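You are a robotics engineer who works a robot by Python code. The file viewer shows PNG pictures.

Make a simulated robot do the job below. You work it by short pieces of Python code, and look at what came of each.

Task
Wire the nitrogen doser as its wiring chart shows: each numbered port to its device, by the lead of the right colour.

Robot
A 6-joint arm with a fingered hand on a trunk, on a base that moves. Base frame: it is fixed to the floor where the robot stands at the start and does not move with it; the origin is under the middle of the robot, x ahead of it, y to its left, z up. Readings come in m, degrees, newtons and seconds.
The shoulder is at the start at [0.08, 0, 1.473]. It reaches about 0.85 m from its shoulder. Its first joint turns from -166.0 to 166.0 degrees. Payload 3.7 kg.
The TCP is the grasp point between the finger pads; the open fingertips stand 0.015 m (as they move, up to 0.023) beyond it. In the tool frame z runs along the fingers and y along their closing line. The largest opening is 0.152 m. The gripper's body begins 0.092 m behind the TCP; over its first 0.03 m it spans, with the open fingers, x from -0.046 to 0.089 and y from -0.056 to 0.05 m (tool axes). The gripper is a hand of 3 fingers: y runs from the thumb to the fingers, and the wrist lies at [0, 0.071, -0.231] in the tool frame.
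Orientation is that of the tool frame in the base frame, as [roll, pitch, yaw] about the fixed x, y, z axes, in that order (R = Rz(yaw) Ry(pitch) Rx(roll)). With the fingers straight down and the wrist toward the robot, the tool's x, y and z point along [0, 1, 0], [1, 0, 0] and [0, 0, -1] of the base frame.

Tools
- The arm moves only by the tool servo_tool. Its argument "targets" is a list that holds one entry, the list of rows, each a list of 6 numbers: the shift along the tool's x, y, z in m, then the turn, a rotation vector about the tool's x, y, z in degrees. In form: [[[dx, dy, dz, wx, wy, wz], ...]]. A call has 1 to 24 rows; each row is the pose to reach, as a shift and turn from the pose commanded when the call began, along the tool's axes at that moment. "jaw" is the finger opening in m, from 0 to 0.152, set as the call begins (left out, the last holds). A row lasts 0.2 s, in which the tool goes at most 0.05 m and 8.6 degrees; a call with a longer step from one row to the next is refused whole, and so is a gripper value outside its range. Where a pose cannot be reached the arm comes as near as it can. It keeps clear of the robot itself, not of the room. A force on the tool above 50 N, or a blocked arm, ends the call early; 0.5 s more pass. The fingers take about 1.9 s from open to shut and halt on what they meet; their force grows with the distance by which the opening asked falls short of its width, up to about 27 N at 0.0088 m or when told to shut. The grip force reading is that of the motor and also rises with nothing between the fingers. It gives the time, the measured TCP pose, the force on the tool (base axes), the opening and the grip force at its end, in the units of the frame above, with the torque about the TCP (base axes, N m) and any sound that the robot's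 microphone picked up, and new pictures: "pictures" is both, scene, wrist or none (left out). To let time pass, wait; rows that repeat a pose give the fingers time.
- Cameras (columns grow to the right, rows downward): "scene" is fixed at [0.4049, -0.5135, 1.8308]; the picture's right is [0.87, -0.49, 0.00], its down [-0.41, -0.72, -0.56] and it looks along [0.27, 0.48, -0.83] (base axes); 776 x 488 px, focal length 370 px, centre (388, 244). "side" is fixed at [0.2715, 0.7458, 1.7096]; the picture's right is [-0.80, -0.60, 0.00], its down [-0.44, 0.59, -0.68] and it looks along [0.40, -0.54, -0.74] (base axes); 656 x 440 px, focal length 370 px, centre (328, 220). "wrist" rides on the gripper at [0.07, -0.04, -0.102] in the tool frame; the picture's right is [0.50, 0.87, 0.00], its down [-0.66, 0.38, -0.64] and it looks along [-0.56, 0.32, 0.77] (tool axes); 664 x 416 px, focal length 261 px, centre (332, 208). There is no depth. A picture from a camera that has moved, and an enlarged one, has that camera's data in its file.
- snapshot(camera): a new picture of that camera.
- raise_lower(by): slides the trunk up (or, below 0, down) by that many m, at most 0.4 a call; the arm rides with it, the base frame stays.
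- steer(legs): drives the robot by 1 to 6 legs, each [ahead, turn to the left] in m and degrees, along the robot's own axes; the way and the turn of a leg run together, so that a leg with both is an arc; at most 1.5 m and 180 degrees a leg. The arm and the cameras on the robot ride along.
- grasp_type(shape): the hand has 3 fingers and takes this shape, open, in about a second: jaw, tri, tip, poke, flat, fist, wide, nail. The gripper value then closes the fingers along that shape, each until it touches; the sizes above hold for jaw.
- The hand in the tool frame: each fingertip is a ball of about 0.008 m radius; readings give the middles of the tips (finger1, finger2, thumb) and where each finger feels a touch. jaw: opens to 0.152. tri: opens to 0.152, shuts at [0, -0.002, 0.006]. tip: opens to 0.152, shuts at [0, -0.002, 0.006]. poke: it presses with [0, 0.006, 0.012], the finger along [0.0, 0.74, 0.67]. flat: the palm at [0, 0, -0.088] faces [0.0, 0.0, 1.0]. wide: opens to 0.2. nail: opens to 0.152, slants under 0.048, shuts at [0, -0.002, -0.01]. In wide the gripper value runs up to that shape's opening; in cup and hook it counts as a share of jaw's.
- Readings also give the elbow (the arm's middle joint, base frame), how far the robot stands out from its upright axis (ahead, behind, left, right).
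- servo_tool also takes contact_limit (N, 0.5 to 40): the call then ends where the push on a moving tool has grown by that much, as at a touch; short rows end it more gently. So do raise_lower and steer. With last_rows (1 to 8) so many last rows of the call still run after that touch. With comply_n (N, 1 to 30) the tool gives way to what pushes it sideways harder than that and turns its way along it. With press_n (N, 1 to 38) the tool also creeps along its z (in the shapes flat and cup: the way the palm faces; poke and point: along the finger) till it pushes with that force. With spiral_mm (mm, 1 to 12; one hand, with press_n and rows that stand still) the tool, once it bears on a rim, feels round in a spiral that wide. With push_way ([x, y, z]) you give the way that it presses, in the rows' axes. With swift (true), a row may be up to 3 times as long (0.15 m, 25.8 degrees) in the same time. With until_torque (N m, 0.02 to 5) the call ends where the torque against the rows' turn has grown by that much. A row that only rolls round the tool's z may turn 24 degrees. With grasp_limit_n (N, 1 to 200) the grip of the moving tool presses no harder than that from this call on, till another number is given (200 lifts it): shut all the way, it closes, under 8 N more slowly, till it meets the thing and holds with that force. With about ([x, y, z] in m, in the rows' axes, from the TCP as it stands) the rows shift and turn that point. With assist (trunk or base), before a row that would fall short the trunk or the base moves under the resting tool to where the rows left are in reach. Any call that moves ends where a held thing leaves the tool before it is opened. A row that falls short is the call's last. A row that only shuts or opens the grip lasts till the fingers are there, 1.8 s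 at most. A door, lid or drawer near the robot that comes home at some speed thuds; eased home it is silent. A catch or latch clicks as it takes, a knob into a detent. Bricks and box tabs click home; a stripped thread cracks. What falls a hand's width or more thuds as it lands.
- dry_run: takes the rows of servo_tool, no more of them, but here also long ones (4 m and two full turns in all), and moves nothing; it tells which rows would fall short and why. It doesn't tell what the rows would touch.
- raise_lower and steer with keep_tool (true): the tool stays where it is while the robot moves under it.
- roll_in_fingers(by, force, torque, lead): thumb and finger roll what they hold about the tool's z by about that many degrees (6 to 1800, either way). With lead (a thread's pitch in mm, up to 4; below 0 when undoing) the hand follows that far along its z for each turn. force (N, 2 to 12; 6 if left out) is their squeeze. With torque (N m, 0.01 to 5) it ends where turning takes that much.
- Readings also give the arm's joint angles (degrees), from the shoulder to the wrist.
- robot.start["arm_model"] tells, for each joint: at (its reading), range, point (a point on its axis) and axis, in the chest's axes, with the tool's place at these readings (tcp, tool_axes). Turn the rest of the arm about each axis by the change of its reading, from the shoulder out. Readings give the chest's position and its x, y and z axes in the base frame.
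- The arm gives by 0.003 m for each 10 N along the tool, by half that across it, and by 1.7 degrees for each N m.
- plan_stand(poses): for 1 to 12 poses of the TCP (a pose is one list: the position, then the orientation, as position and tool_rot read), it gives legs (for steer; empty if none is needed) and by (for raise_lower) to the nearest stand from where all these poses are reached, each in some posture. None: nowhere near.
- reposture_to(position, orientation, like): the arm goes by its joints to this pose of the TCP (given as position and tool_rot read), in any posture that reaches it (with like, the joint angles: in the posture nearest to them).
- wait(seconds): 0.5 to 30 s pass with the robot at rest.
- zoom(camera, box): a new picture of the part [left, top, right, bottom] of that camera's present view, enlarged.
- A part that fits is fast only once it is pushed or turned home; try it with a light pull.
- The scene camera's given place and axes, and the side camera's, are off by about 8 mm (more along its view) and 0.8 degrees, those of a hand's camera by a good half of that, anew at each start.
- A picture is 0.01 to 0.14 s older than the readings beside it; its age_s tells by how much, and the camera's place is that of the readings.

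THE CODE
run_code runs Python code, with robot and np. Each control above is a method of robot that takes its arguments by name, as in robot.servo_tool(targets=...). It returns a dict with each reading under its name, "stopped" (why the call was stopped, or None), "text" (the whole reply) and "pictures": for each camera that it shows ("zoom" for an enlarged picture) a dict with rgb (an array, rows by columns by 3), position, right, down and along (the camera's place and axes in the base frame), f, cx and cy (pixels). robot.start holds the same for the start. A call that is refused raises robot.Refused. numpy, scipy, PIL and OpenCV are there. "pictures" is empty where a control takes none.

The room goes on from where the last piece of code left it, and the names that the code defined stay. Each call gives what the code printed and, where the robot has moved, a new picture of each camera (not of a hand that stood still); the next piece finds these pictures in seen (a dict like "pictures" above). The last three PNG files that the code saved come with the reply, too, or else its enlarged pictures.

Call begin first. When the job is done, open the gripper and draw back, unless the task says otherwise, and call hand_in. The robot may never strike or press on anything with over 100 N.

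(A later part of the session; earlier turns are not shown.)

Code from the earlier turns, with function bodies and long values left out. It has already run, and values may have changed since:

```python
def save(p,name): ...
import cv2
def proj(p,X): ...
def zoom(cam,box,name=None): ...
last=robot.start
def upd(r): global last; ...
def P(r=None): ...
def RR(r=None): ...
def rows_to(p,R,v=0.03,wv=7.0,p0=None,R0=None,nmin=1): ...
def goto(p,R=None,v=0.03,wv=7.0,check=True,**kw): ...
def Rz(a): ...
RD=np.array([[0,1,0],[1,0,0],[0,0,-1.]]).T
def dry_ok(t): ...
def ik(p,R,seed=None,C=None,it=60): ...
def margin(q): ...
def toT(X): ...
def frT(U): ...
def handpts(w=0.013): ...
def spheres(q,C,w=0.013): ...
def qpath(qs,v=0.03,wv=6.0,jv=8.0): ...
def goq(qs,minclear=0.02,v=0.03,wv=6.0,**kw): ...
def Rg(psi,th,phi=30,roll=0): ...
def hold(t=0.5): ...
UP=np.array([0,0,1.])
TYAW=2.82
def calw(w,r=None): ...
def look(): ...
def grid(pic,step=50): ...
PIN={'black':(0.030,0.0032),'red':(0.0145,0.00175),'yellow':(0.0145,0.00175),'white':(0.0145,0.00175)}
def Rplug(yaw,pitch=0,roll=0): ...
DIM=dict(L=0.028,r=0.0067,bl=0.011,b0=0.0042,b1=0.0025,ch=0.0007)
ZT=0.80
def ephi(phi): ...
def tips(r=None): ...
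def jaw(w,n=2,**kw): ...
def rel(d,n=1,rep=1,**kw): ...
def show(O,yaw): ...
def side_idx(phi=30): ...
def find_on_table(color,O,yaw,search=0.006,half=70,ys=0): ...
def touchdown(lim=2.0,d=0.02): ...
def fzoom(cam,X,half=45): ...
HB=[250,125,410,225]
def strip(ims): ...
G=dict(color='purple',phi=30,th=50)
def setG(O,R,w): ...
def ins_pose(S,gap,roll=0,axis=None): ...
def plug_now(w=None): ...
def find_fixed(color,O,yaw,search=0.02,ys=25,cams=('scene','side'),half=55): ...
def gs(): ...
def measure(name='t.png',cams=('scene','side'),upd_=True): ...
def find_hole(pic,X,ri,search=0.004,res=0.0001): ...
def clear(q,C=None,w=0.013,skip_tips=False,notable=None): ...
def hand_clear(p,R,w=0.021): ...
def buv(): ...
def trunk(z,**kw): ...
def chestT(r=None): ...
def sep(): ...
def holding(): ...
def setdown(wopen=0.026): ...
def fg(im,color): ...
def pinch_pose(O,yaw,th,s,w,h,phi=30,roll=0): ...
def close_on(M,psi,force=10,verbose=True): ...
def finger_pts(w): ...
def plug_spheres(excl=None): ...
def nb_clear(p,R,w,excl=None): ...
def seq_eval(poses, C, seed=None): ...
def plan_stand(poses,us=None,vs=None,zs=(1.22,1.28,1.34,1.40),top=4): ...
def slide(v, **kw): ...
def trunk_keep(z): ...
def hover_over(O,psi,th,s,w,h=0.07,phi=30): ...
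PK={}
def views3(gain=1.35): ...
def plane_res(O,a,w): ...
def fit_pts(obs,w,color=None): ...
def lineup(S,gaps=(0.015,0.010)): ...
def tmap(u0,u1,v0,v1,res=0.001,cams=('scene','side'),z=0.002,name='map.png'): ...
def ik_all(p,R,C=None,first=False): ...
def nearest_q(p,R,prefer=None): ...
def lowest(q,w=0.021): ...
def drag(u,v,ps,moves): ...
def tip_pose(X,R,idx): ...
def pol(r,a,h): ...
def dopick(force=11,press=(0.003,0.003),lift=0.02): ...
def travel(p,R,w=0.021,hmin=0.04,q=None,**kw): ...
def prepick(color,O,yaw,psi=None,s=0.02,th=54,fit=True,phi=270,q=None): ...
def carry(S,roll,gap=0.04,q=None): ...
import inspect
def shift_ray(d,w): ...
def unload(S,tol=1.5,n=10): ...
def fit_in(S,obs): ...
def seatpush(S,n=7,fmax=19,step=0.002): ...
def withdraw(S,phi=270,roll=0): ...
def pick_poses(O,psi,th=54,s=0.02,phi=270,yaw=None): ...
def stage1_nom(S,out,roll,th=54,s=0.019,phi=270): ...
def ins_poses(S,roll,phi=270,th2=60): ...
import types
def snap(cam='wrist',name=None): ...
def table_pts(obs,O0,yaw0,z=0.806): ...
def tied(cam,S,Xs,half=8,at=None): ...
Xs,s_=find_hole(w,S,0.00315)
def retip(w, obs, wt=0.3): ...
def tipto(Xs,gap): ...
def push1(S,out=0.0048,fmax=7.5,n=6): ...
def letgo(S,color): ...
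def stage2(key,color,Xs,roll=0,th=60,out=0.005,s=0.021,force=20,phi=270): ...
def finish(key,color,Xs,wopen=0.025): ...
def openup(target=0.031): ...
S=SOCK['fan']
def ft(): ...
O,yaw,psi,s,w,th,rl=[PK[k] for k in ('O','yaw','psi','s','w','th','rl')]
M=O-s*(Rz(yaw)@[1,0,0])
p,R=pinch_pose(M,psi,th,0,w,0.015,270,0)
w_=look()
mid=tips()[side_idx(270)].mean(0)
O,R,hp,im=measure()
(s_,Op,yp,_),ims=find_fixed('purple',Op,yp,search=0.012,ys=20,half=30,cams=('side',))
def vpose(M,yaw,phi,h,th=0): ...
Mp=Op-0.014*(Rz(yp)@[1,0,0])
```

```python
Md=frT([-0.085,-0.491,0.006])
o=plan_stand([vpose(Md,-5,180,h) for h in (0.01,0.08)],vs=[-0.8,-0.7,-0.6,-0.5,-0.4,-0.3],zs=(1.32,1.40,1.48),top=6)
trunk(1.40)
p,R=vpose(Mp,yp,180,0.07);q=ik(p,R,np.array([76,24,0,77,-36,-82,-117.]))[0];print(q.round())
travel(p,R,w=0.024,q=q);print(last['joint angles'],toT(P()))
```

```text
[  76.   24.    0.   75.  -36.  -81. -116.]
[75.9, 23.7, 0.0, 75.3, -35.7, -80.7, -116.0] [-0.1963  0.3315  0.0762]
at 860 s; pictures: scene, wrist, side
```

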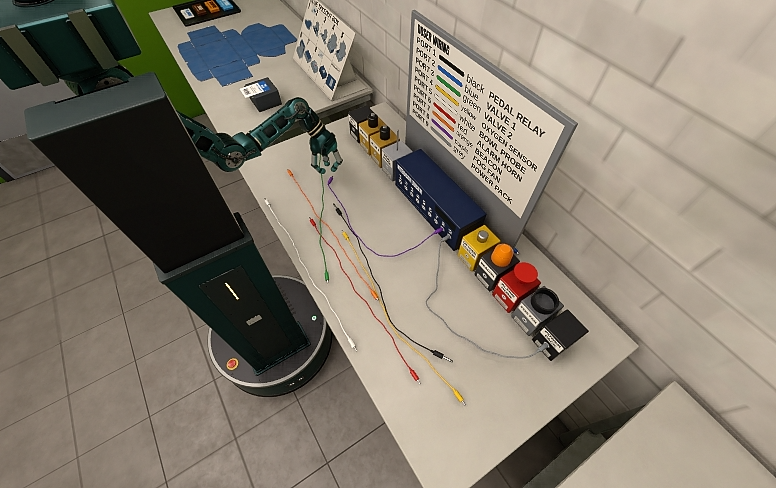

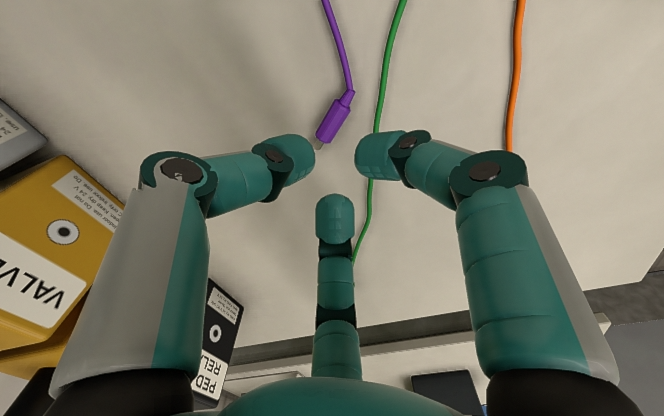

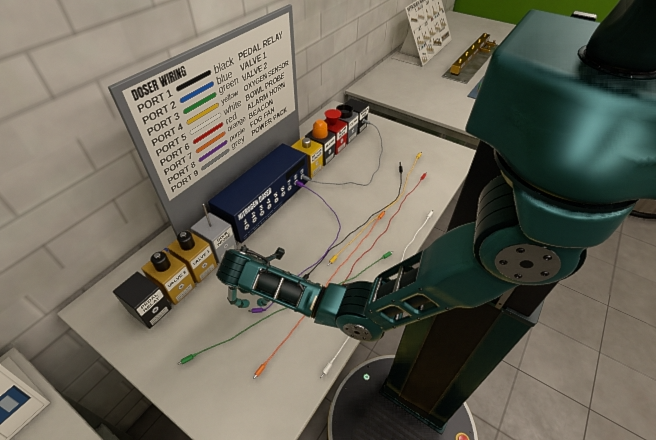

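```python
def vpose(M,yaw,phi,h,th=0,y=-0.005):
    R=Rg(yaw,th,phi,0);X=np.array(M);X[2]=ZT+h;return X-R@np.array([0,y,0.006]),R
jaw(0.034,3,grasp_limit_n=200)
goto(*vpose(Mp,yp,180,0.03),v=0.015);hold()
O2,y2,sc_,im=find_on_table('purple',Op,yp,search=0.003);print((O2-Op)@Rz(yp)*1000,y2,sc_)
Mp=O2-0.014*(Rz(y2)@[1,0,0]);goto(*vpose(Mp,y2,180,0.017),v=0.01);touchdown(3,0.014);hold();ft();show(Mp,y2)
rel([0,0,-0.001],n=2,rep=2,jaw=0.024);ft()
rel([0,0,-0.002],n=2,rep=5,jaw=0.0,grasp_limit_n=10);hold();ft();show(Mp,y2)
rel([0,0,0.02],n=6);hold();ft()
save(strip([im,calw(zoom('wrist',HB))['rgb']]),'t.png');save(fzoom('scene',Mp+UP*0.02,25)['rgb'],'v0.png')
```

```text
[ 0.2588 -1.447   0.    ] 41.98927442936186 0.4014982241169167
w 0.0349 gf 0.0 F [0.1, 0.2, -0.5] touch [0, 1, 0] [[22.0, 12.7, 5.3], [-22.2, 13.4, 6.1], [-0.1, -25.5, 6.6]] h [10.8 10.   9.8]
w 0.0349 gf 0.0 F [0.1, 0.2, -0.5] touch [None, [-0.0186, 0.0156, 0.0158], None]
[[-21.7, 16.1, 4.8], [22.5, 16.7, 4.0], [0.3, -22.2, 3.8]]
w 0.0215 gf 0.3 F [0.4, -0.5, 1.7] touch [0, 0, 1] [[14.7, 7.7, 5.1], [-13.6, 7.2, 4.6], [0.1, -17.6, 5.0]] h [10.8 11.4 11.2]
w 0.0215 gf 10.2 F [-0.5, -0.3, 4.2] touch [1, 1, 1] [[10.5, 6.6, 3.1], [-10.1, 5.7, 3.1], [-0.3, -17.2, 4.3]] h [11.1 11.2 10.2]
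w 0.0215 gf 10.2 F [-0.5, -0.3, 4.2] touch [[0.0094, 0.0007, 0.0057], [-0.01, 0.0, 0.0063], [-0.0004, -0.0128, 0.0067]]
[[-9.9, 11.5, 5.1], [10.7, 10.6, 5.2], [0.9, -12.3, 4.2]]
w 0.0208 gf 9.5 F [-0.2, 0.1, 0.0] touch [1, 1, 1] [[8.4, 4.9, 2.7], [-10.7, 5.2, 2.3], [-0.3, -17.2, 4.3]] h [30.1 30.5 28.6]
at 871 s; pictures: scene, wrist, side, t.png, v0.png
```

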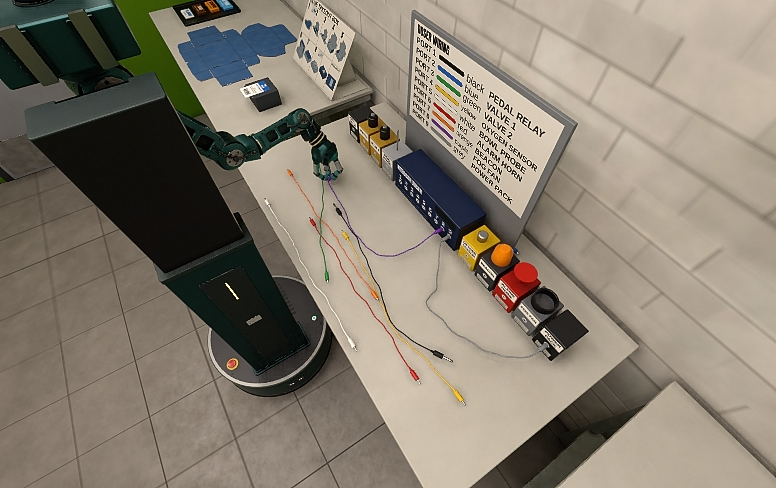

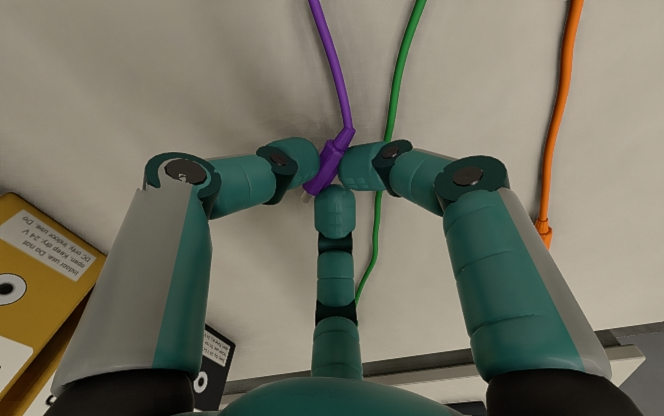

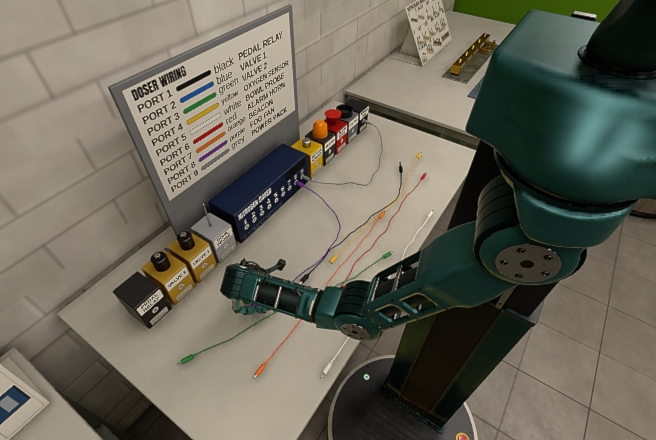

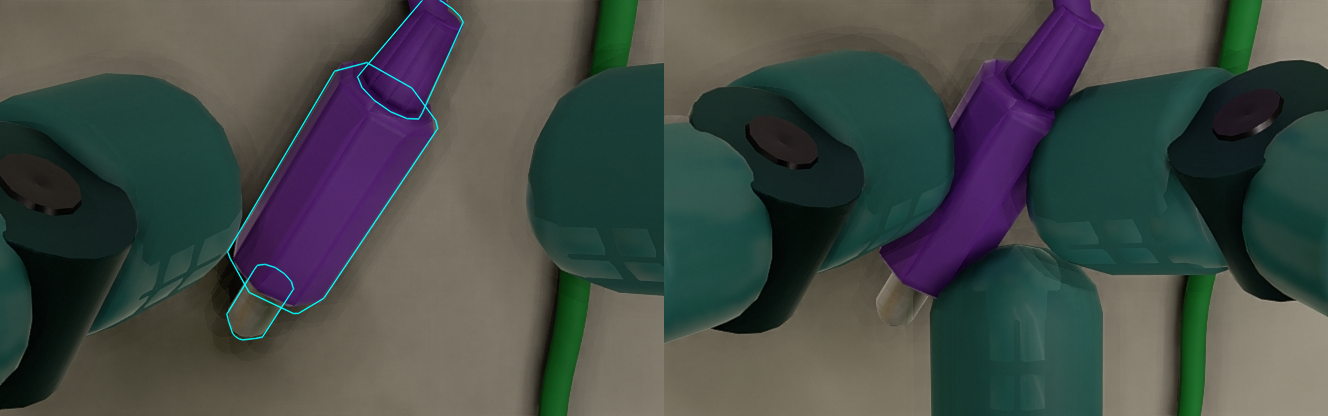

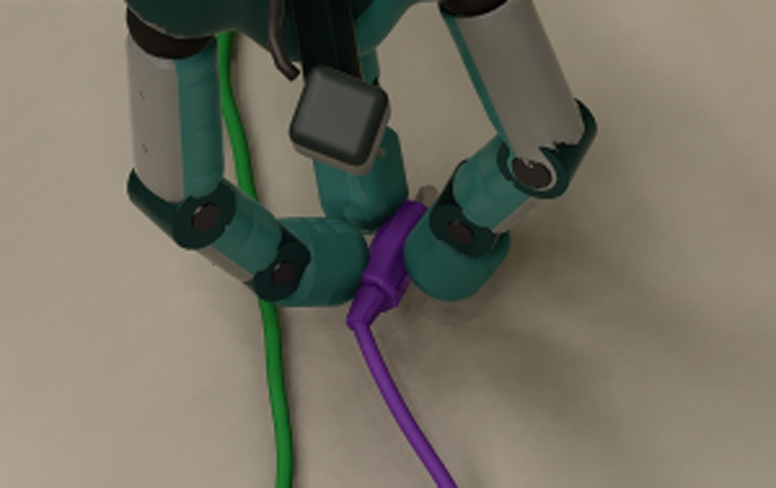

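```python
rel([0,0,0.03],n=4);hold(3);ft()
for u,th in ((-0.10,0),(-0.12,0),(-0.14,0),(-0.09,10),(-0.09,20)):
    Md=frT([u,-0.491,0.006]);print(u,th)
    o=plan_stand([vpose(Md,-15,180,h,th) for h in (0.01,0.06)],vs=[-0.7,-0.6,-0.5,-0.4],zs=(1.2,1.26,1.32),top=2)
```

```text
w 0.0208 gf 9.6 F [-0.5, -0.2, -0.3] touch [1, 1, 1] [[8.4, 4.9, 2.7], [-10.7, 5.2, 2.3], [-0.3, -17.2, 4.3]] h [60.1 60.5 58.6]
-0.1 0
-0.12 0
(np.float64(6.8), np.float64(-0.665), -0.4, 1.2, 9, 0.0882, 0.0528) [100.  60.  35. -40. -99. -87.] [ 100.   61.   44.  -42. -106.  -94.]
(np.float64(0.4), np.float64(-0.665), -0.5, 1.26, 2, 0.0882, 0.0528) [ 90.  62.  17. -38. -93. -69.] [  90.   57.   40.  -40. -107.  -80.]
-0.14 0
(np.float64(10.1), np.float64(-0.665), -0.4, 1.26, 12, 0.1043, 0.0728) [100.  54.  35. -40. -94. -84.] [ 100.   53.   48.  -41. -103.  -91.]
(np.float64(2.2), np.float64(-0.665), -0.4, 1.2, 4, 0.1043, 0.0728) [ 100.   53.   50.  -41. -105.  -93.] [ 100.   55.   56.  -43. -111.  -99.]
-0.09 10
(np.float64(11.3), np.float64(-0.665), -0.4, 1.2, 13, 0.0933, 0.0296) [ 99.  56.  43. -41. -95. -83.] [  99.   57.   51.  -42. -102.  -89.]
(np.float64(10.9), np.float64(-0.665), -0.5, 1.26, 13, 0.0933, 0.0296) [ 89.  55.  32. -41. -92. -67.] [  89.   53.   46.  -42. -102.  -75.]
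-0.09 20
(np.float64(19.8), np.float64(-0.665), -0.4, 1.26, 22, 0.1208, 0.0377) [ 98.  44.  52. -43. -86. -74.] [ 98.  45.  62. -43. -93. -81.]
(np.float64(18.9), np.float64(-0.665), -0.5, 1.32, 21, 0.1208, 0.0377) [ 87.  46.  36. -44. -83. -56.] [ 87.  43.  52. -44. -93. -65.]
at 876 s; pictures: scene, wrist, side
```

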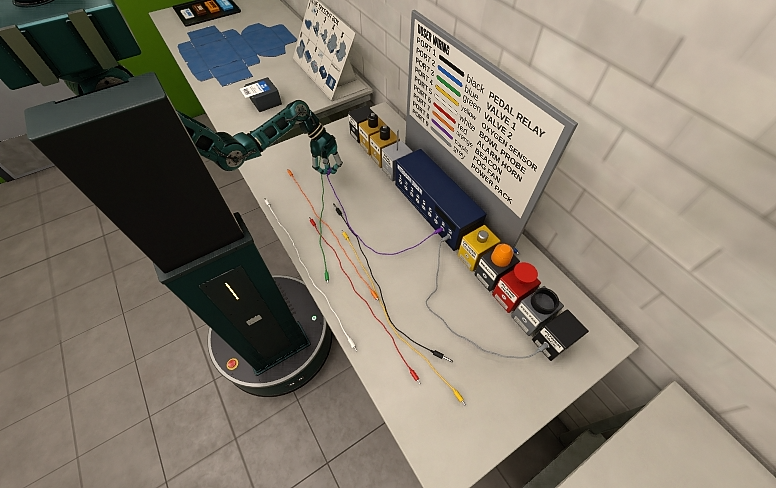

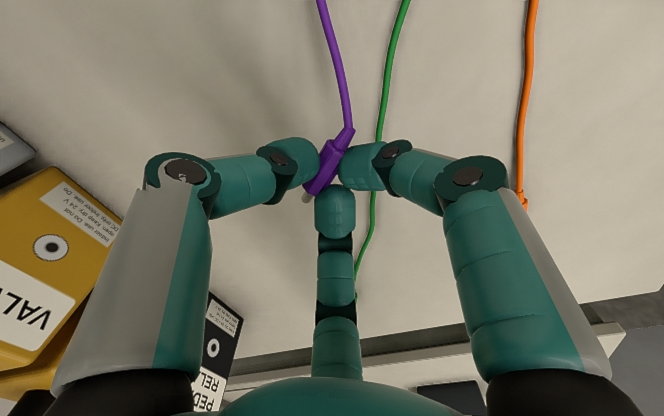

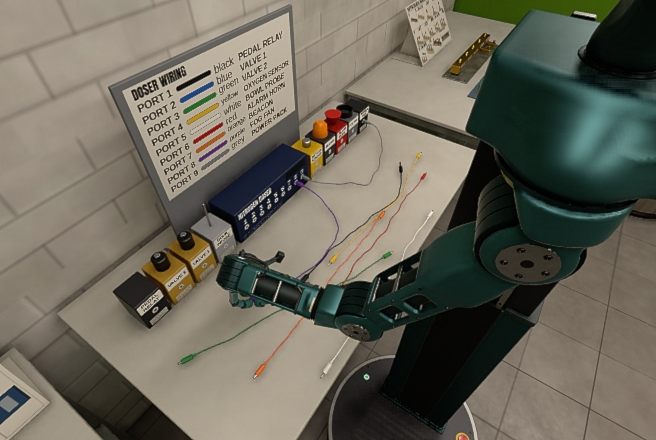

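```python
def held3(): return bool(last.get('touch')) and sum(x is not None for x in last['touch'])>=2 and last['gripper_force']>4
p,R=vpose(frT([-0.17,0.25,0]),20,180,0.12,10);goto(p,R,v=0.015,wv=3);ft()
if held3(): trunk(1.58);ft()
if held3():
    h=P()[2]-ZT;p,R=vpose(frT([-0.16,0.12,0]),0,180,h+0.03,15);goto(p,R,v=0.015,wv=3);ft()
if held3(): slide(-0.05);ft()
print(last['joint angles'],toT(P()))
```

```text
w 0.0208 gf 9.8 F [-0.7, 0.9, 0.4] touch [1, 1, 1] [[8.4, 4.9, 2.7], [-10.7, 5.2, 2.3], [-0.3, -17.2, 4.3]] h [121.1 124.8 121. ]
Traceback (most recent call last):
  File "code150", line 3, in <module>
    if held3(): trunk(1.58);ft()
                ~~~~~^^^^^^
  File "code54", line 25, in trunk
    r=upd(robot.raise_lower(by=float(np.clip(z-last['chest position'][2],-0.4,0.4)),**kw))
          ~~~~~~~~~~~~~~~~~^^^^^^^^^^^^^^^^^^^^^^^^^^^^^^^^^^^^^^^^^^^^^^^^^^^^^^^^^^^^^^
<run_path>.BrokenOff: this piece has run for an hour
at 4026 s; pictures: scene, wrist, side
```

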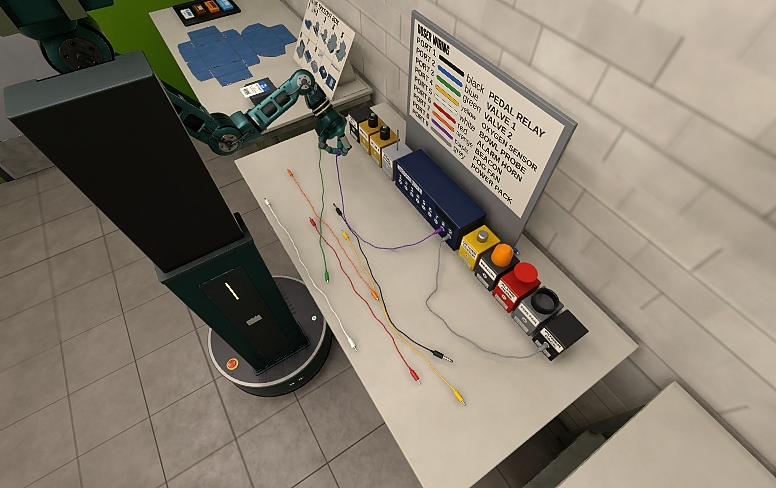

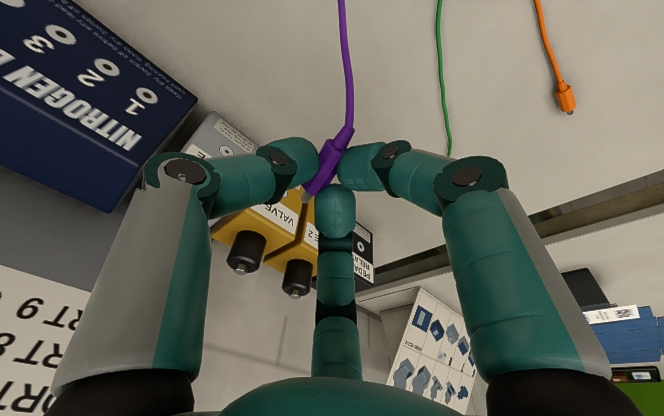

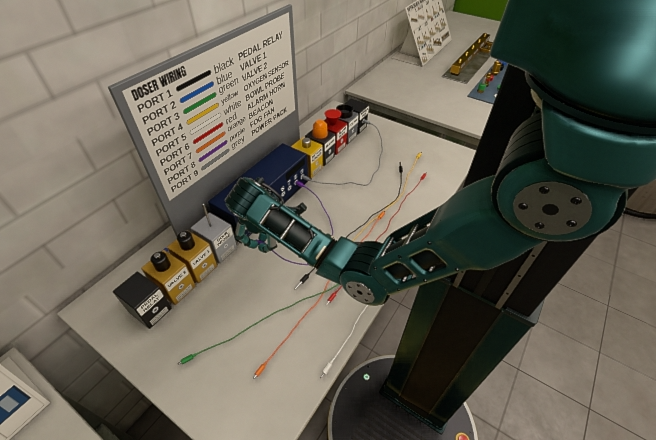

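```python
def trunk(z,**kw):
    z=float(np.clip(z,1.0,1.47))
    for i in range(3):
        if abs(z-last['chest position'][2])<=(0.006 if i==0 else 0.012): break
        r=upd(robot.raise_lower(by=float(np.clip(z-last['chest position'][2],-0.4,0.4)),**kw))
        if r['stopped']: print('TRUNK STOP',r['stopped']);break
def goto(p,R=None,v=0.03,wv=7.0,check=True,**kw):
    R=RR() if R is None else R
    rows=rows_to(p,R,v,wv)
    if check and (len(rows)>2):
        t=robot.dry_run(targets=[rows_to(p,R,1,400,nmin=min(24,len(rows)))])['text']
        if not dry_ok(t): print('DRY:',t);raise RuntimeError('unreachable')
    for i in range(len(rows)//24+2):
        rows=rows_to(p,R,v,wv)
        r=upd(robot.servo_tool(targets=[rows[:24]],**kw))
        if r['stopped'] or len(rows)<=24: break
    if r['stopped']: print('STOPPED',r['stopped'])
    return r
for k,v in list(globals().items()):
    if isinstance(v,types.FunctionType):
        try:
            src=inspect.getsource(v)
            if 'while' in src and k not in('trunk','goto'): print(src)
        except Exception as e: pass
hold();ft();print(last['chest position'],last['trunk travel left (down, up)'],last['joint angles'],toT(P()),buv())
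```

```text
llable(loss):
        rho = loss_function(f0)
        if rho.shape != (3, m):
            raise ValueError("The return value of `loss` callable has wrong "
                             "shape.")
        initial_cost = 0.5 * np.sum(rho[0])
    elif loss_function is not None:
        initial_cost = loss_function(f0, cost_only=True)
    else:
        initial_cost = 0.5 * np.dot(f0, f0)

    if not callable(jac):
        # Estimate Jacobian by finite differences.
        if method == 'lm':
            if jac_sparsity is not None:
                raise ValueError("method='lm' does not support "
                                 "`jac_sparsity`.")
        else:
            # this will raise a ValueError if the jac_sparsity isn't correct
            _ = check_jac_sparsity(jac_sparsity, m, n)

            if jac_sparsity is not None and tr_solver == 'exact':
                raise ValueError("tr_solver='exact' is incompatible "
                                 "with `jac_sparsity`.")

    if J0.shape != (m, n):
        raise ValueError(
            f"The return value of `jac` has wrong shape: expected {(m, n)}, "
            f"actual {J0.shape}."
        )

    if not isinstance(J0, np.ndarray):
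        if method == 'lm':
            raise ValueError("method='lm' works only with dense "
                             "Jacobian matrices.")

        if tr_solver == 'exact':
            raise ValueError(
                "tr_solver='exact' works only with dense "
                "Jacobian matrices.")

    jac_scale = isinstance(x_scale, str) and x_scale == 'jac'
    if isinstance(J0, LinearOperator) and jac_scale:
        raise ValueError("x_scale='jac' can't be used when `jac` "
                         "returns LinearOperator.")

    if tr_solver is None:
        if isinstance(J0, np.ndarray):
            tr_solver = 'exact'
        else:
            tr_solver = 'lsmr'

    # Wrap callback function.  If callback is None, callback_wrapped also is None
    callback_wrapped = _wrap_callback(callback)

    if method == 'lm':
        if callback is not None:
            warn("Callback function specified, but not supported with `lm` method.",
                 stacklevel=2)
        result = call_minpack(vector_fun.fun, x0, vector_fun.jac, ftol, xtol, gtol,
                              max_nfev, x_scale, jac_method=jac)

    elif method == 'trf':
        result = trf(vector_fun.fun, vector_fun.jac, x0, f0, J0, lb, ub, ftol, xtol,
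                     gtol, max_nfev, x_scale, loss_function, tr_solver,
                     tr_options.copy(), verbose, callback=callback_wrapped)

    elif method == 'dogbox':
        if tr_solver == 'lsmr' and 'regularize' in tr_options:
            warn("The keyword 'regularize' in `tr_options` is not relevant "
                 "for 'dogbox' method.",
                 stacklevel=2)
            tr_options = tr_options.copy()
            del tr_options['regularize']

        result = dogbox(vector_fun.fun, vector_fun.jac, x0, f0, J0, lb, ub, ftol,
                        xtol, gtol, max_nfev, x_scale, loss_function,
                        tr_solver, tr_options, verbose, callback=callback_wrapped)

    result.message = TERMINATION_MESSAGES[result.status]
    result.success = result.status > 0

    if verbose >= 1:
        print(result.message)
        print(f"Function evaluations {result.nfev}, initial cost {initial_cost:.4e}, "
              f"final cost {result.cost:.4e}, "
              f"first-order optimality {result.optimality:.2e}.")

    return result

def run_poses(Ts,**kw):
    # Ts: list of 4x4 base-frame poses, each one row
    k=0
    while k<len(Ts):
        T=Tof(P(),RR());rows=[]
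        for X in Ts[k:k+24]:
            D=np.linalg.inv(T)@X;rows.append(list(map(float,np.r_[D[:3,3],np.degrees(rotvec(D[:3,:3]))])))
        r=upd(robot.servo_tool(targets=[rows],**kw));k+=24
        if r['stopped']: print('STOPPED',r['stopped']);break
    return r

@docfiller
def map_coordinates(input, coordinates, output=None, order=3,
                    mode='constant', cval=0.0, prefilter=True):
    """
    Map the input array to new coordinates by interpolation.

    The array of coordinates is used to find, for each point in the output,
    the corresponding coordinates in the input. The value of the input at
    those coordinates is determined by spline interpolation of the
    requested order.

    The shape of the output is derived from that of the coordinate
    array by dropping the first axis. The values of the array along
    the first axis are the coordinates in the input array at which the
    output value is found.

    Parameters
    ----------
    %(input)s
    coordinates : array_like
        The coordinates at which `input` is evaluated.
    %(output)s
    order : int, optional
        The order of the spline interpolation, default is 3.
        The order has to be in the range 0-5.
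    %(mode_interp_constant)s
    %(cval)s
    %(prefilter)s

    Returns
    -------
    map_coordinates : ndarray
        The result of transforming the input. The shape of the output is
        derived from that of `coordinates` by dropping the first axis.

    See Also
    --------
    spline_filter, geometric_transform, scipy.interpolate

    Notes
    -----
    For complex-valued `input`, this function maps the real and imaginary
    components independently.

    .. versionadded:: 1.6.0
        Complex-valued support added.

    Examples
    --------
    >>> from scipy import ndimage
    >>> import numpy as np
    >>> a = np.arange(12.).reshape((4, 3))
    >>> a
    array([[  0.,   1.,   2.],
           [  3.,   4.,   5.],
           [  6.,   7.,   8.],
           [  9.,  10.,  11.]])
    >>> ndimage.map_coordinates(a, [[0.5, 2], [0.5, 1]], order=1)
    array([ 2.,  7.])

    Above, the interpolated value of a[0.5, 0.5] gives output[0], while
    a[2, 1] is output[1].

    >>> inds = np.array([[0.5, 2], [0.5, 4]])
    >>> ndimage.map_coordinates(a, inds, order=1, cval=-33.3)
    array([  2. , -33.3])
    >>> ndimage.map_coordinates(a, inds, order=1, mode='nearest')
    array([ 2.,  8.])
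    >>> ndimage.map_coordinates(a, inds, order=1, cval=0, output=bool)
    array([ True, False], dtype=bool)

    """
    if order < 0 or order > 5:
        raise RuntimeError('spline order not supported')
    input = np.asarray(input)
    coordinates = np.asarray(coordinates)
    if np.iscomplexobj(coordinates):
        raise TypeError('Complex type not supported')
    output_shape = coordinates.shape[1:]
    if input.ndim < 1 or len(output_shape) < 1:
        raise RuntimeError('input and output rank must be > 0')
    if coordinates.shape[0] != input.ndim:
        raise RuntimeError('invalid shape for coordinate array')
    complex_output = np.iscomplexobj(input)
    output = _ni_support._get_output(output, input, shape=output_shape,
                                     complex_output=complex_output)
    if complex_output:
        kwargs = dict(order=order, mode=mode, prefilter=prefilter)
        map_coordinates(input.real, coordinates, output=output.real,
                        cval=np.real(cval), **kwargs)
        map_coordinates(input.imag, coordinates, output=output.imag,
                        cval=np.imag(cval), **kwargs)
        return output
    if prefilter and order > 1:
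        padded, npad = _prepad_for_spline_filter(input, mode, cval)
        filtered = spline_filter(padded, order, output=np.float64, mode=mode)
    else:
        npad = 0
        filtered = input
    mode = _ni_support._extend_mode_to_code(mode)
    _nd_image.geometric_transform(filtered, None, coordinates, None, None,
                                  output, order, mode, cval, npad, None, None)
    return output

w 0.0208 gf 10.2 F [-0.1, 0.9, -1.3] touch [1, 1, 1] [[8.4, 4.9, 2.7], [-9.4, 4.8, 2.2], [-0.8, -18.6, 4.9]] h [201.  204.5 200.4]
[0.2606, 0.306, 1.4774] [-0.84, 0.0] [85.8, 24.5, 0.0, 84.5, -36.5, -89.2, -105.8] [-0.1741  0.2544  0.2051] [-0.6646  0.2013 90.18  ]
at 4026 s; pictures: scene, wrist, side
```

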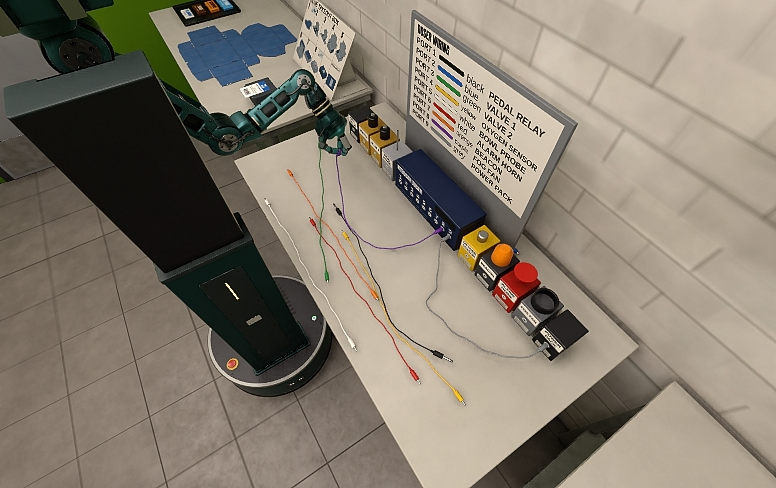

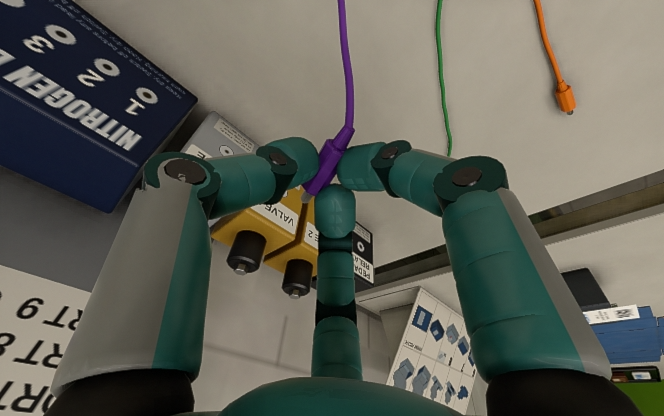

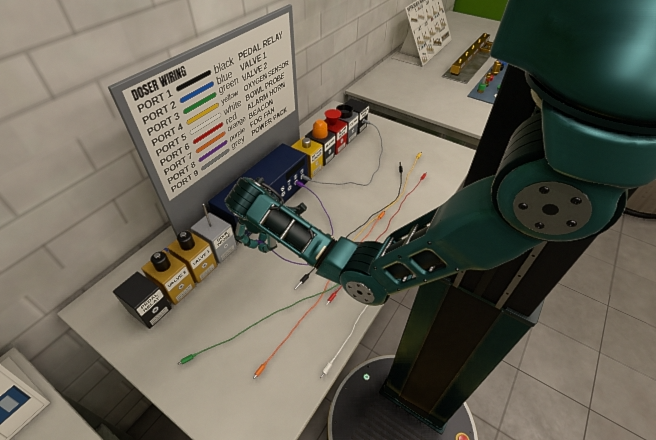

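```python
p,R=vpose(frT([-0.15,0.12,0]),0,180,0.33,25);q,e=ik(p,R,np.array(last['joint angles']));print(q.round(),e,margin(q))
goto(p,R,v=0.015,wv=3);ft()
if held3(): slide(-0.08);ft()
print(last['joint angles'],toT(P()))
```

```text
[ 101.   30.    0.  100.  -37.  -98. -105.] 7.728956341017121e-06 16.983428952779292
w 0.0207 gf 10.0 F [0.3, -0.1, -0.8] touch [1, 1, 1] [[8.4, 4.9, 2.7], [-9.4, 4.8, 2.2], [-0.8, -18.6, 4.9]] h [329.5 337.5 331.3]
base [-0.665 -0.081 89.58 ] 
w 0.0207 gf 10.4 F [0.6, 0.5, -0.7] touch [1, 1, 1] [[8.4, 4.9, 2.7], [-9.4, 4.8, 2.2], [-0.8, -18.6, 4.9]] h [329.4 337.4 331.3]
[100.8, 30.6, 0.0, 100.2, -36.5, -98.3, -105.1] [-0.1532 -0.153   0.3354]
at 4032 s; pictures: scene, wrist, side
```

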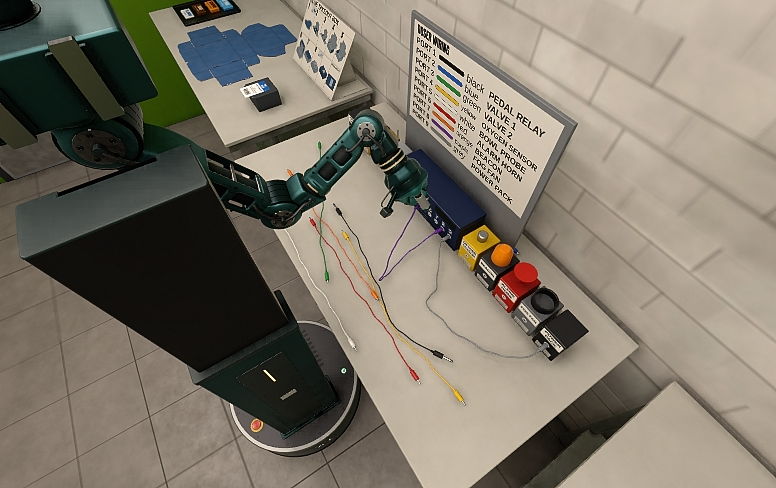

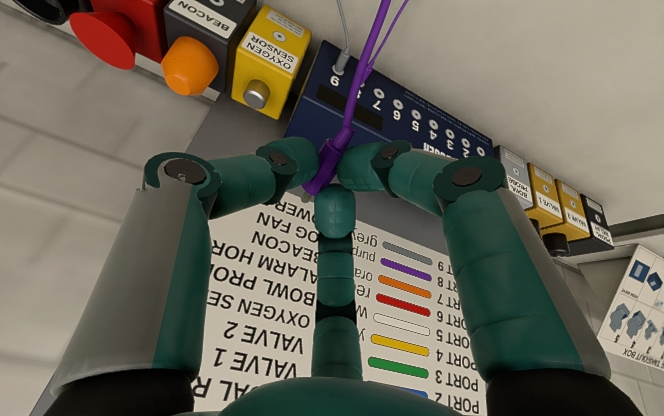

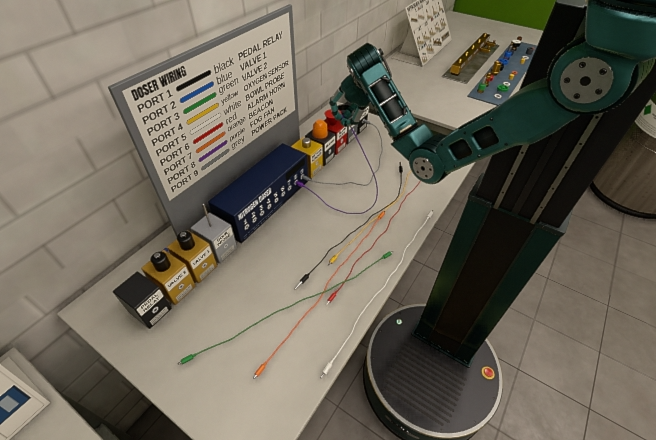

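```python
slide(-0.22);trunk(1.40);ft()
if held3(): slide(-0.38);trunk(1.26);ft()
if held3():
    p,R=vpose(frT([-0.085,-0.485,0]),-10,180,0.04,15);q,e=ik(p,R,np.array(last['joint angles']));print(q.round(),margin(q),hand_clear(p,R,0.03))
    goto(p,R,v=0.012,wv=3);ft()
print(last['joint angles'],toT(P()))
```

```text
base [-0.665 -0.216 89.58 ] 
w 0.0207 gf 9.9 F [-0.7, -0.6, 0.0] touch [1, 1, 1] [[8.4, 4.9, 2.7], [-9.4, 4.8, 2.2], [-0.8, -18.6, 4.9]] h [253.8 261.8 255.6]
base [-0.664 -0.38  89.88 ] 
w 0.0207 gf 10.1 F [0.3, -0.4, -0.2] touch [1, 1, 1] [[8.4, 4.9, 2.7], [-9.4, 4.8, 2.2], [-0.8, -18.6, 4.9]] h [115.2 123.2 117. ]
[100.  49.   0.  49. -41. -87. -84.] 28.20301852577866 (0.0286, 'devR', 8)
w 0.0207 gf 10.1 F [-0.5, 0.4, 0.1] touch [1, 1, 1] [[8.4, 4.9, 2.7], [-9.4, 4.8, 2.2], [-0.8, -18.6, 4.9]] h [39.3 44.3 39.4]
[100.0, 49.2, 0.0, 49.1, -40.5, -86.6, -83.8] [-0.0864 -0.4792  0.044 ]
at 4043 s; pictures: scene, wrist, side
```

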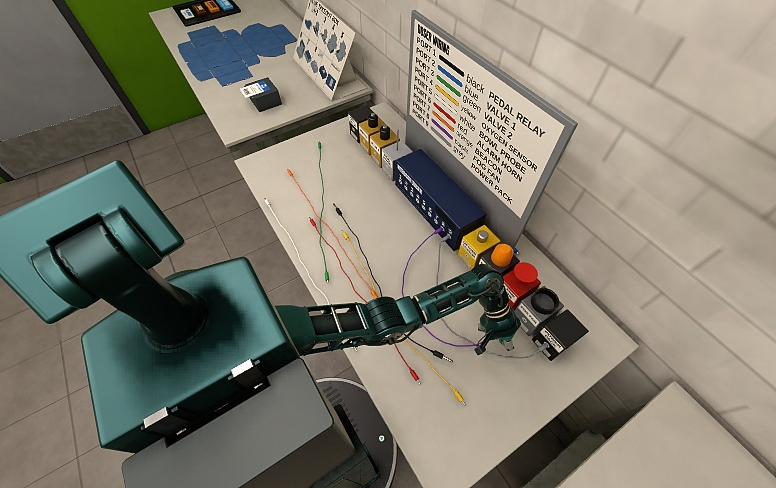

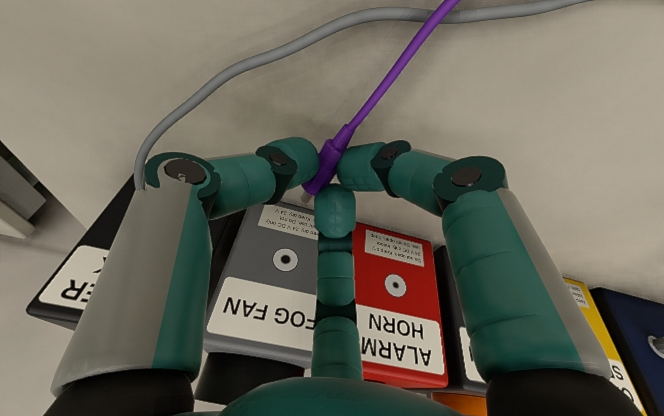

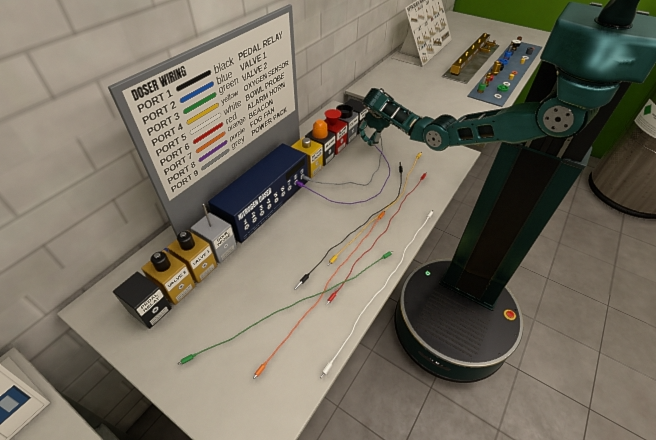

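```python
def vdown(wopen=0.034,up=0.07):
    h=tips()[:,2].min()-ZT
    if h>0.021: rel([0,0,-(h-0.019)],n=int(np.ceil((h-0.019)/0.008)))
    r=touchdown(1.5,0.013);print('down',((tips()[:,2]-ZT)*1000).round(1),r['stopped'] is not None)
    rel([0,0,0.001],n=2,rep=3,jaw=wopen,grasp_limit_n=200);hold();gs()
    rel([0,0,0.02],n=4);hold()
vdown()
Op,yp,sc_,im=find_on_table('purple',frT([-0.071,-0.488,0.006]),-10,search=0.01,ys=25);print(toT(Op),yp,sc_);save(im,'t.png')
rel([0,0,0.08],n=5)
o=plan_stand(pick_poses(Op,yp*0.6,yaw=yp)+ins_poses(S,0),vs=[buv()[1]],zs=(1.2,1.23,1.26),top=3)
```

```text
down [14.3 19.3 14.4] True
grip w 0.0344 gf 0.1 sep 44.1 touch [1, 0, 0] F [0.6, -2.0, 4.5] 
[-0.0714 -0.4901  0.006 ] -10.419876680796339 0.4585768074167293
(np.float64(11.4), np.float64(-0.664), np.float64(-0.38), 1.2, 11, 0.0311, 0.0091) [113.  14.  89.  60. -16. 122.] [115.  26.  72.  98. -25.  86.]
(np.float64(10.0), np.float64(-0.664), np.float64(-0.38), 1.26, 10, 0.0443, 0.0091) [113.  14.  75. 109. -15.  72.] [115.  28.  55. 124. -30.  57.]
(np.float64(9.3), np.float64(-0.664), np.float64(-0.38), 1.23, 9, 0.0443, 0.0091) [113.  14.  82.  83. -14.  99.] [115.  26.  64. 111. -27.  71.]
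at 4052 s; pictures: scene, wrist, side, t.png
```

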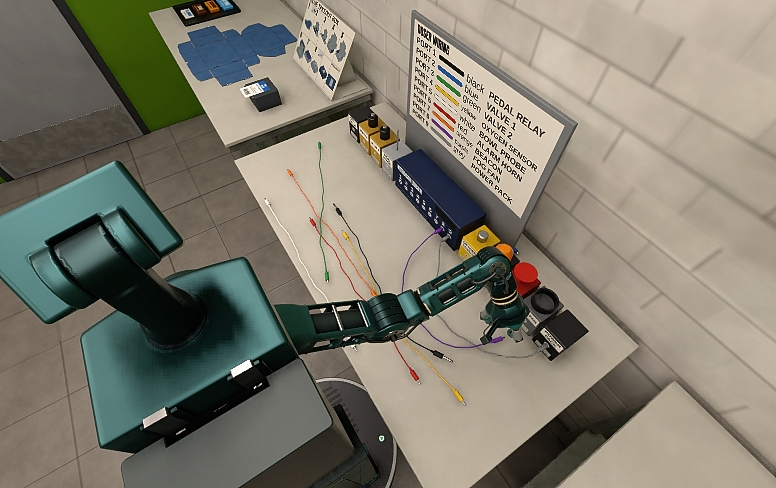

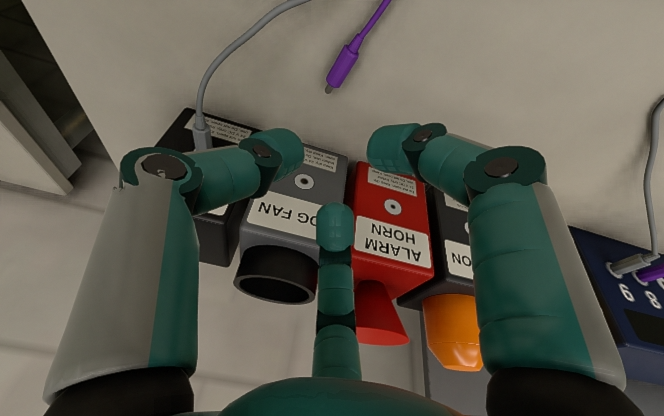

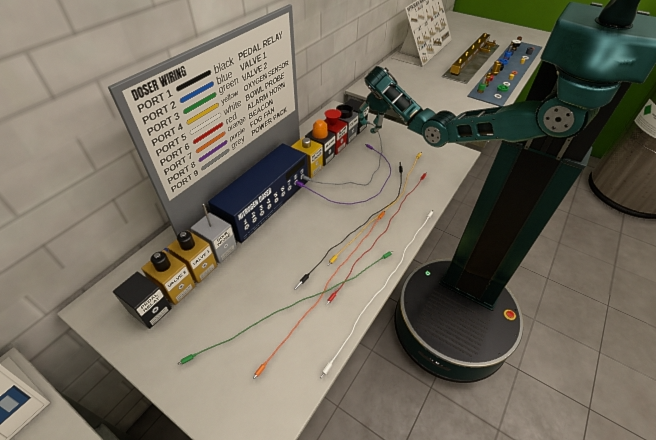

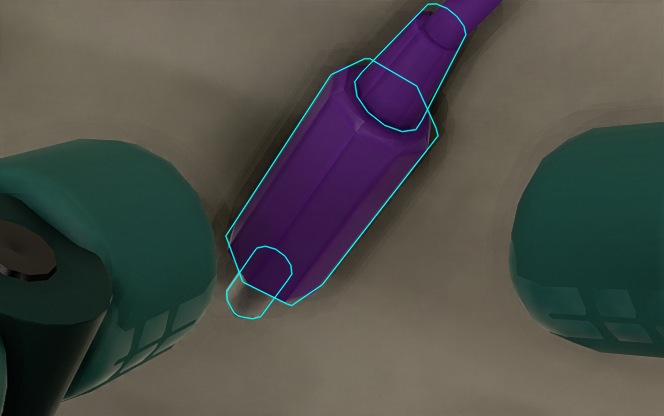

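```python
QT=np.array([110,0,0,120,75,-53,115.])
def flip(qgoal,z=None):
    # change the wrist's branch well above the table
    z0=last['chest position'][2];q=np.array(last['joint angles'])
    for zz in (z0,max(z0,1.33),max(z0,1.40),1.47):
        C=chestT().copy();C[2,3]+=zz-z0;Q=qpath([qgoal])
        if min(clear(x,C,0.035)[0] for x in Q)>0.035 and min((lambda S_,r_:(S_[:,2]-r_).min()-ZT)(*spheres(x,C,0.035)) for x in Q)>0.05: break
    else: raise RuntimeError('flip: no room')
    trunk(zz);goq([qgoal],v=0.04,wv=8)
    if z is not None: trunk(z)
flip(QT);print(last['chest position'],toT(P()));slide(-0.32);trunk(1.24)
im=prepick('purple',Op,yp,psi=-4,q=np.array([125,20,0,75,90,-30,90.]));save(im,'t.png');print(last['joint angles'])
```

```text
[0.2885, -0.2734, 1.4012] [-0.198  -0.2873  0.2933]
base [-0.665 -0.321 90.88 ] 
wrist fit: moved(a,l) [1.1 1.2] yaw -10.0 score 0.33
[122.3, 19.9, 0.0, 73.2, 93.0, -24.4, 88.4]
at 4072 s; pictures: scene, wrist, side, t.png
```

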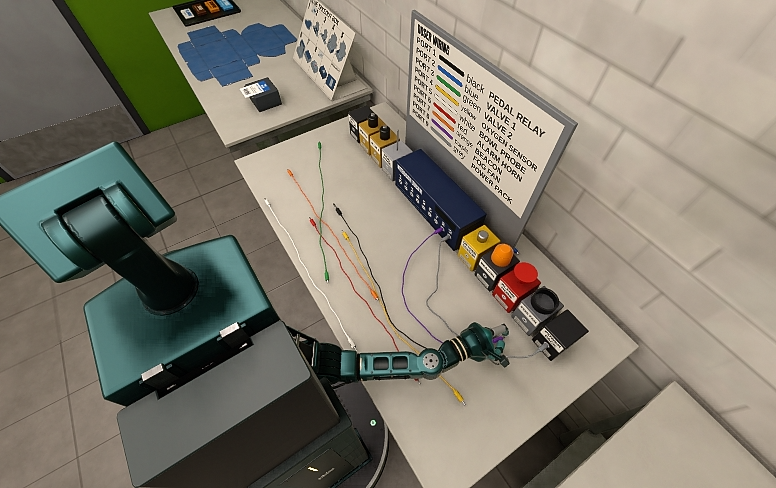

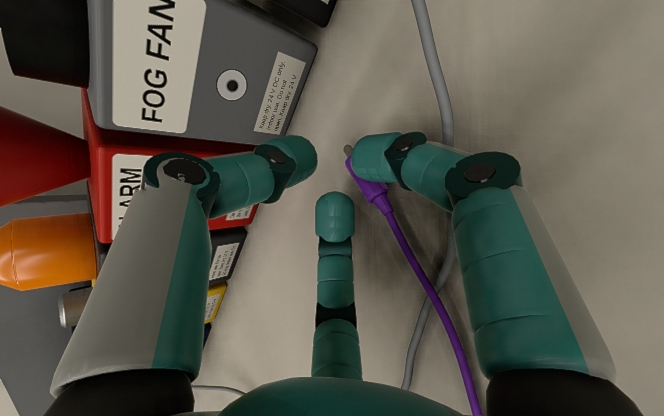

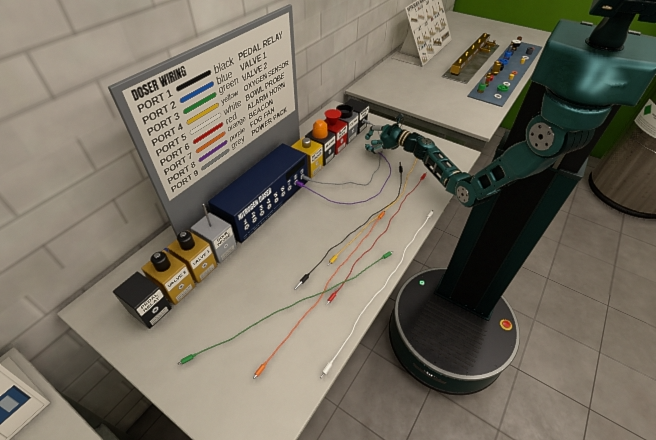

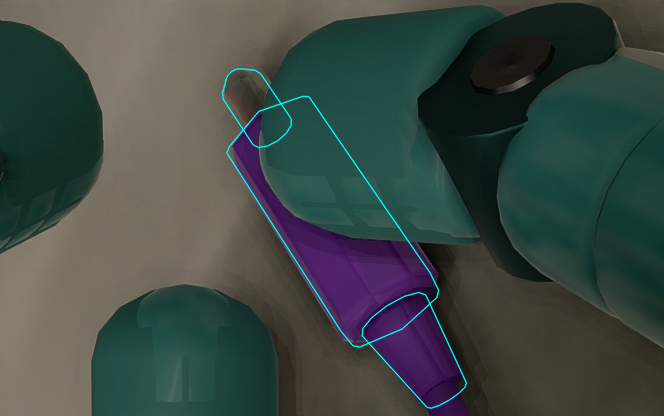

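```python
WB=[275,120,395,215]
def pinch(force=12):
    O,yaw,psi,s,w,th,rl=[PK[k] for k in ('O','yaw','psi','s','w','th','rl')]
    M=O-s*(Rz(yaw)@[1,0,0])
    goto(*pinch_pose(M,psi,th,0,w,0.015,270,0),v=0.015);touchdown(3,0.014)
    if w>0.023: rel([0,0,-0.0012],n=2,rep=2,jaw=0.021,grasp_limit_n=200)
    rel([0,0,-0.003],n=2,rep=2,jaw=0.017,grasp_limit_n=200)
    rel([0,0,-0.0035],n=2,rep=4,jaw=0.0,grasp_limit_n=force);hold();ft()
    rel([0,0,0.02],n=6);hold();ft()
    mid=tips()[:2].mean(0);setG(mid+(s-0.001)*(Rz(psi)@[1,0,0])-UP*0.0045,Rplug(psi),dict(p=P(),R=RR()))
    return good()
def sp12(): f_=np.array(last['fingertips']);return 1000*np.linalg.norm(f_[0]-f_[1])
def good(): return holding() and sp12()>19.5
def bigcrop(v,X,hw=60,hh=45,k=5,gain=1.7):
    c=np.round(proj(v,X)).astype(int);x0,y0=max(0,c[0]-hw),max(0,c[1]-hh);o=dict(v)
    o['rgb']=cv2.resize(np.clip(v['rgb'][y0:y0+2*hh,x0:x0+2*hw]*gain,0,255).astype(np.uint8),None,fx=k,fy=k,interpolation=cv2.INTER_CUBIC)
    o['f']=v['f']*k;o['cx']=(v['cx']-x0)*k;o['cy']=(v['cy']-y0)*k;return o
def shoot(S,cams=('side','scene')):
    global Xs,W,FV
    W=calw(zoom('wrist',WB));Xs,s_=find_hole(W,S,PIN[G['color']][1]+0.0004,search=0.005)
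    if s_<0.75:
        w2=calw(zoom('wrist',[240,70,420,190]));Xs,s_=find_hole(w2,S,PIN[G['color']][1]+0.0004,search=0.005)
    print('wrist hole %.2f'%s_,((Xs-S)@Rz(TYAW)*1000).round(1))
    O,R=plug_now(W);tip=O+R[:,0]*PIN[G['color']][0];FV=[bigcrop(tied(c,S,Xs),(tip+Xs)/2,hw=64,hh=44) for c in cams]
    save(grid(np.clip(W['rgb']*1.5,0,255).astype(np.uint8)),'v0.png')
    for i,v in enumerate(FV): save(grid(v['rgb'].copy()),'v%d.png'%(i+1))
    print('nominal tip px',[proj(v,tip).round().tolist() for v in [W]+FV])
def bring(S,roll=0,gap=0.012,cams=('side','scene')):
    G['roll']=roll
    p,R=ins_pose(S,gap+0.02,roll);goto(p,R,v=0.01,wv=2.5);gs()
    if not good(): return False
    p,R=ins_pose(S,gap,roll);goto(p,R,v=0.007,wv=2.5,contact_limit=3);hold();gs();shoot(S,cams);return good()
if pinch(): print(bring(S,0,cams=('side',)))
```

```text
w 0.0035 gf 11.7 F [-0.5, 0.9, 7.4] touch [1, 1, 1] [[11.8, 7.4, 5.2], [-10.8, 5.2, 5.6], [0.5, -4.9, 4.3]] h [ 8.4 10.  19. ]
w 0.003 gf 11.7 F [0.1, -0.7, 0.0] touch [1, 0, 0] [[10.3, 5.6, 4.9], [-10.6, 5.8, 5.8], [0.2, -0.9, 3.7]] h [26.8 26.3 32.8]
at 4080 s; pictures: scene, wrist, side
```

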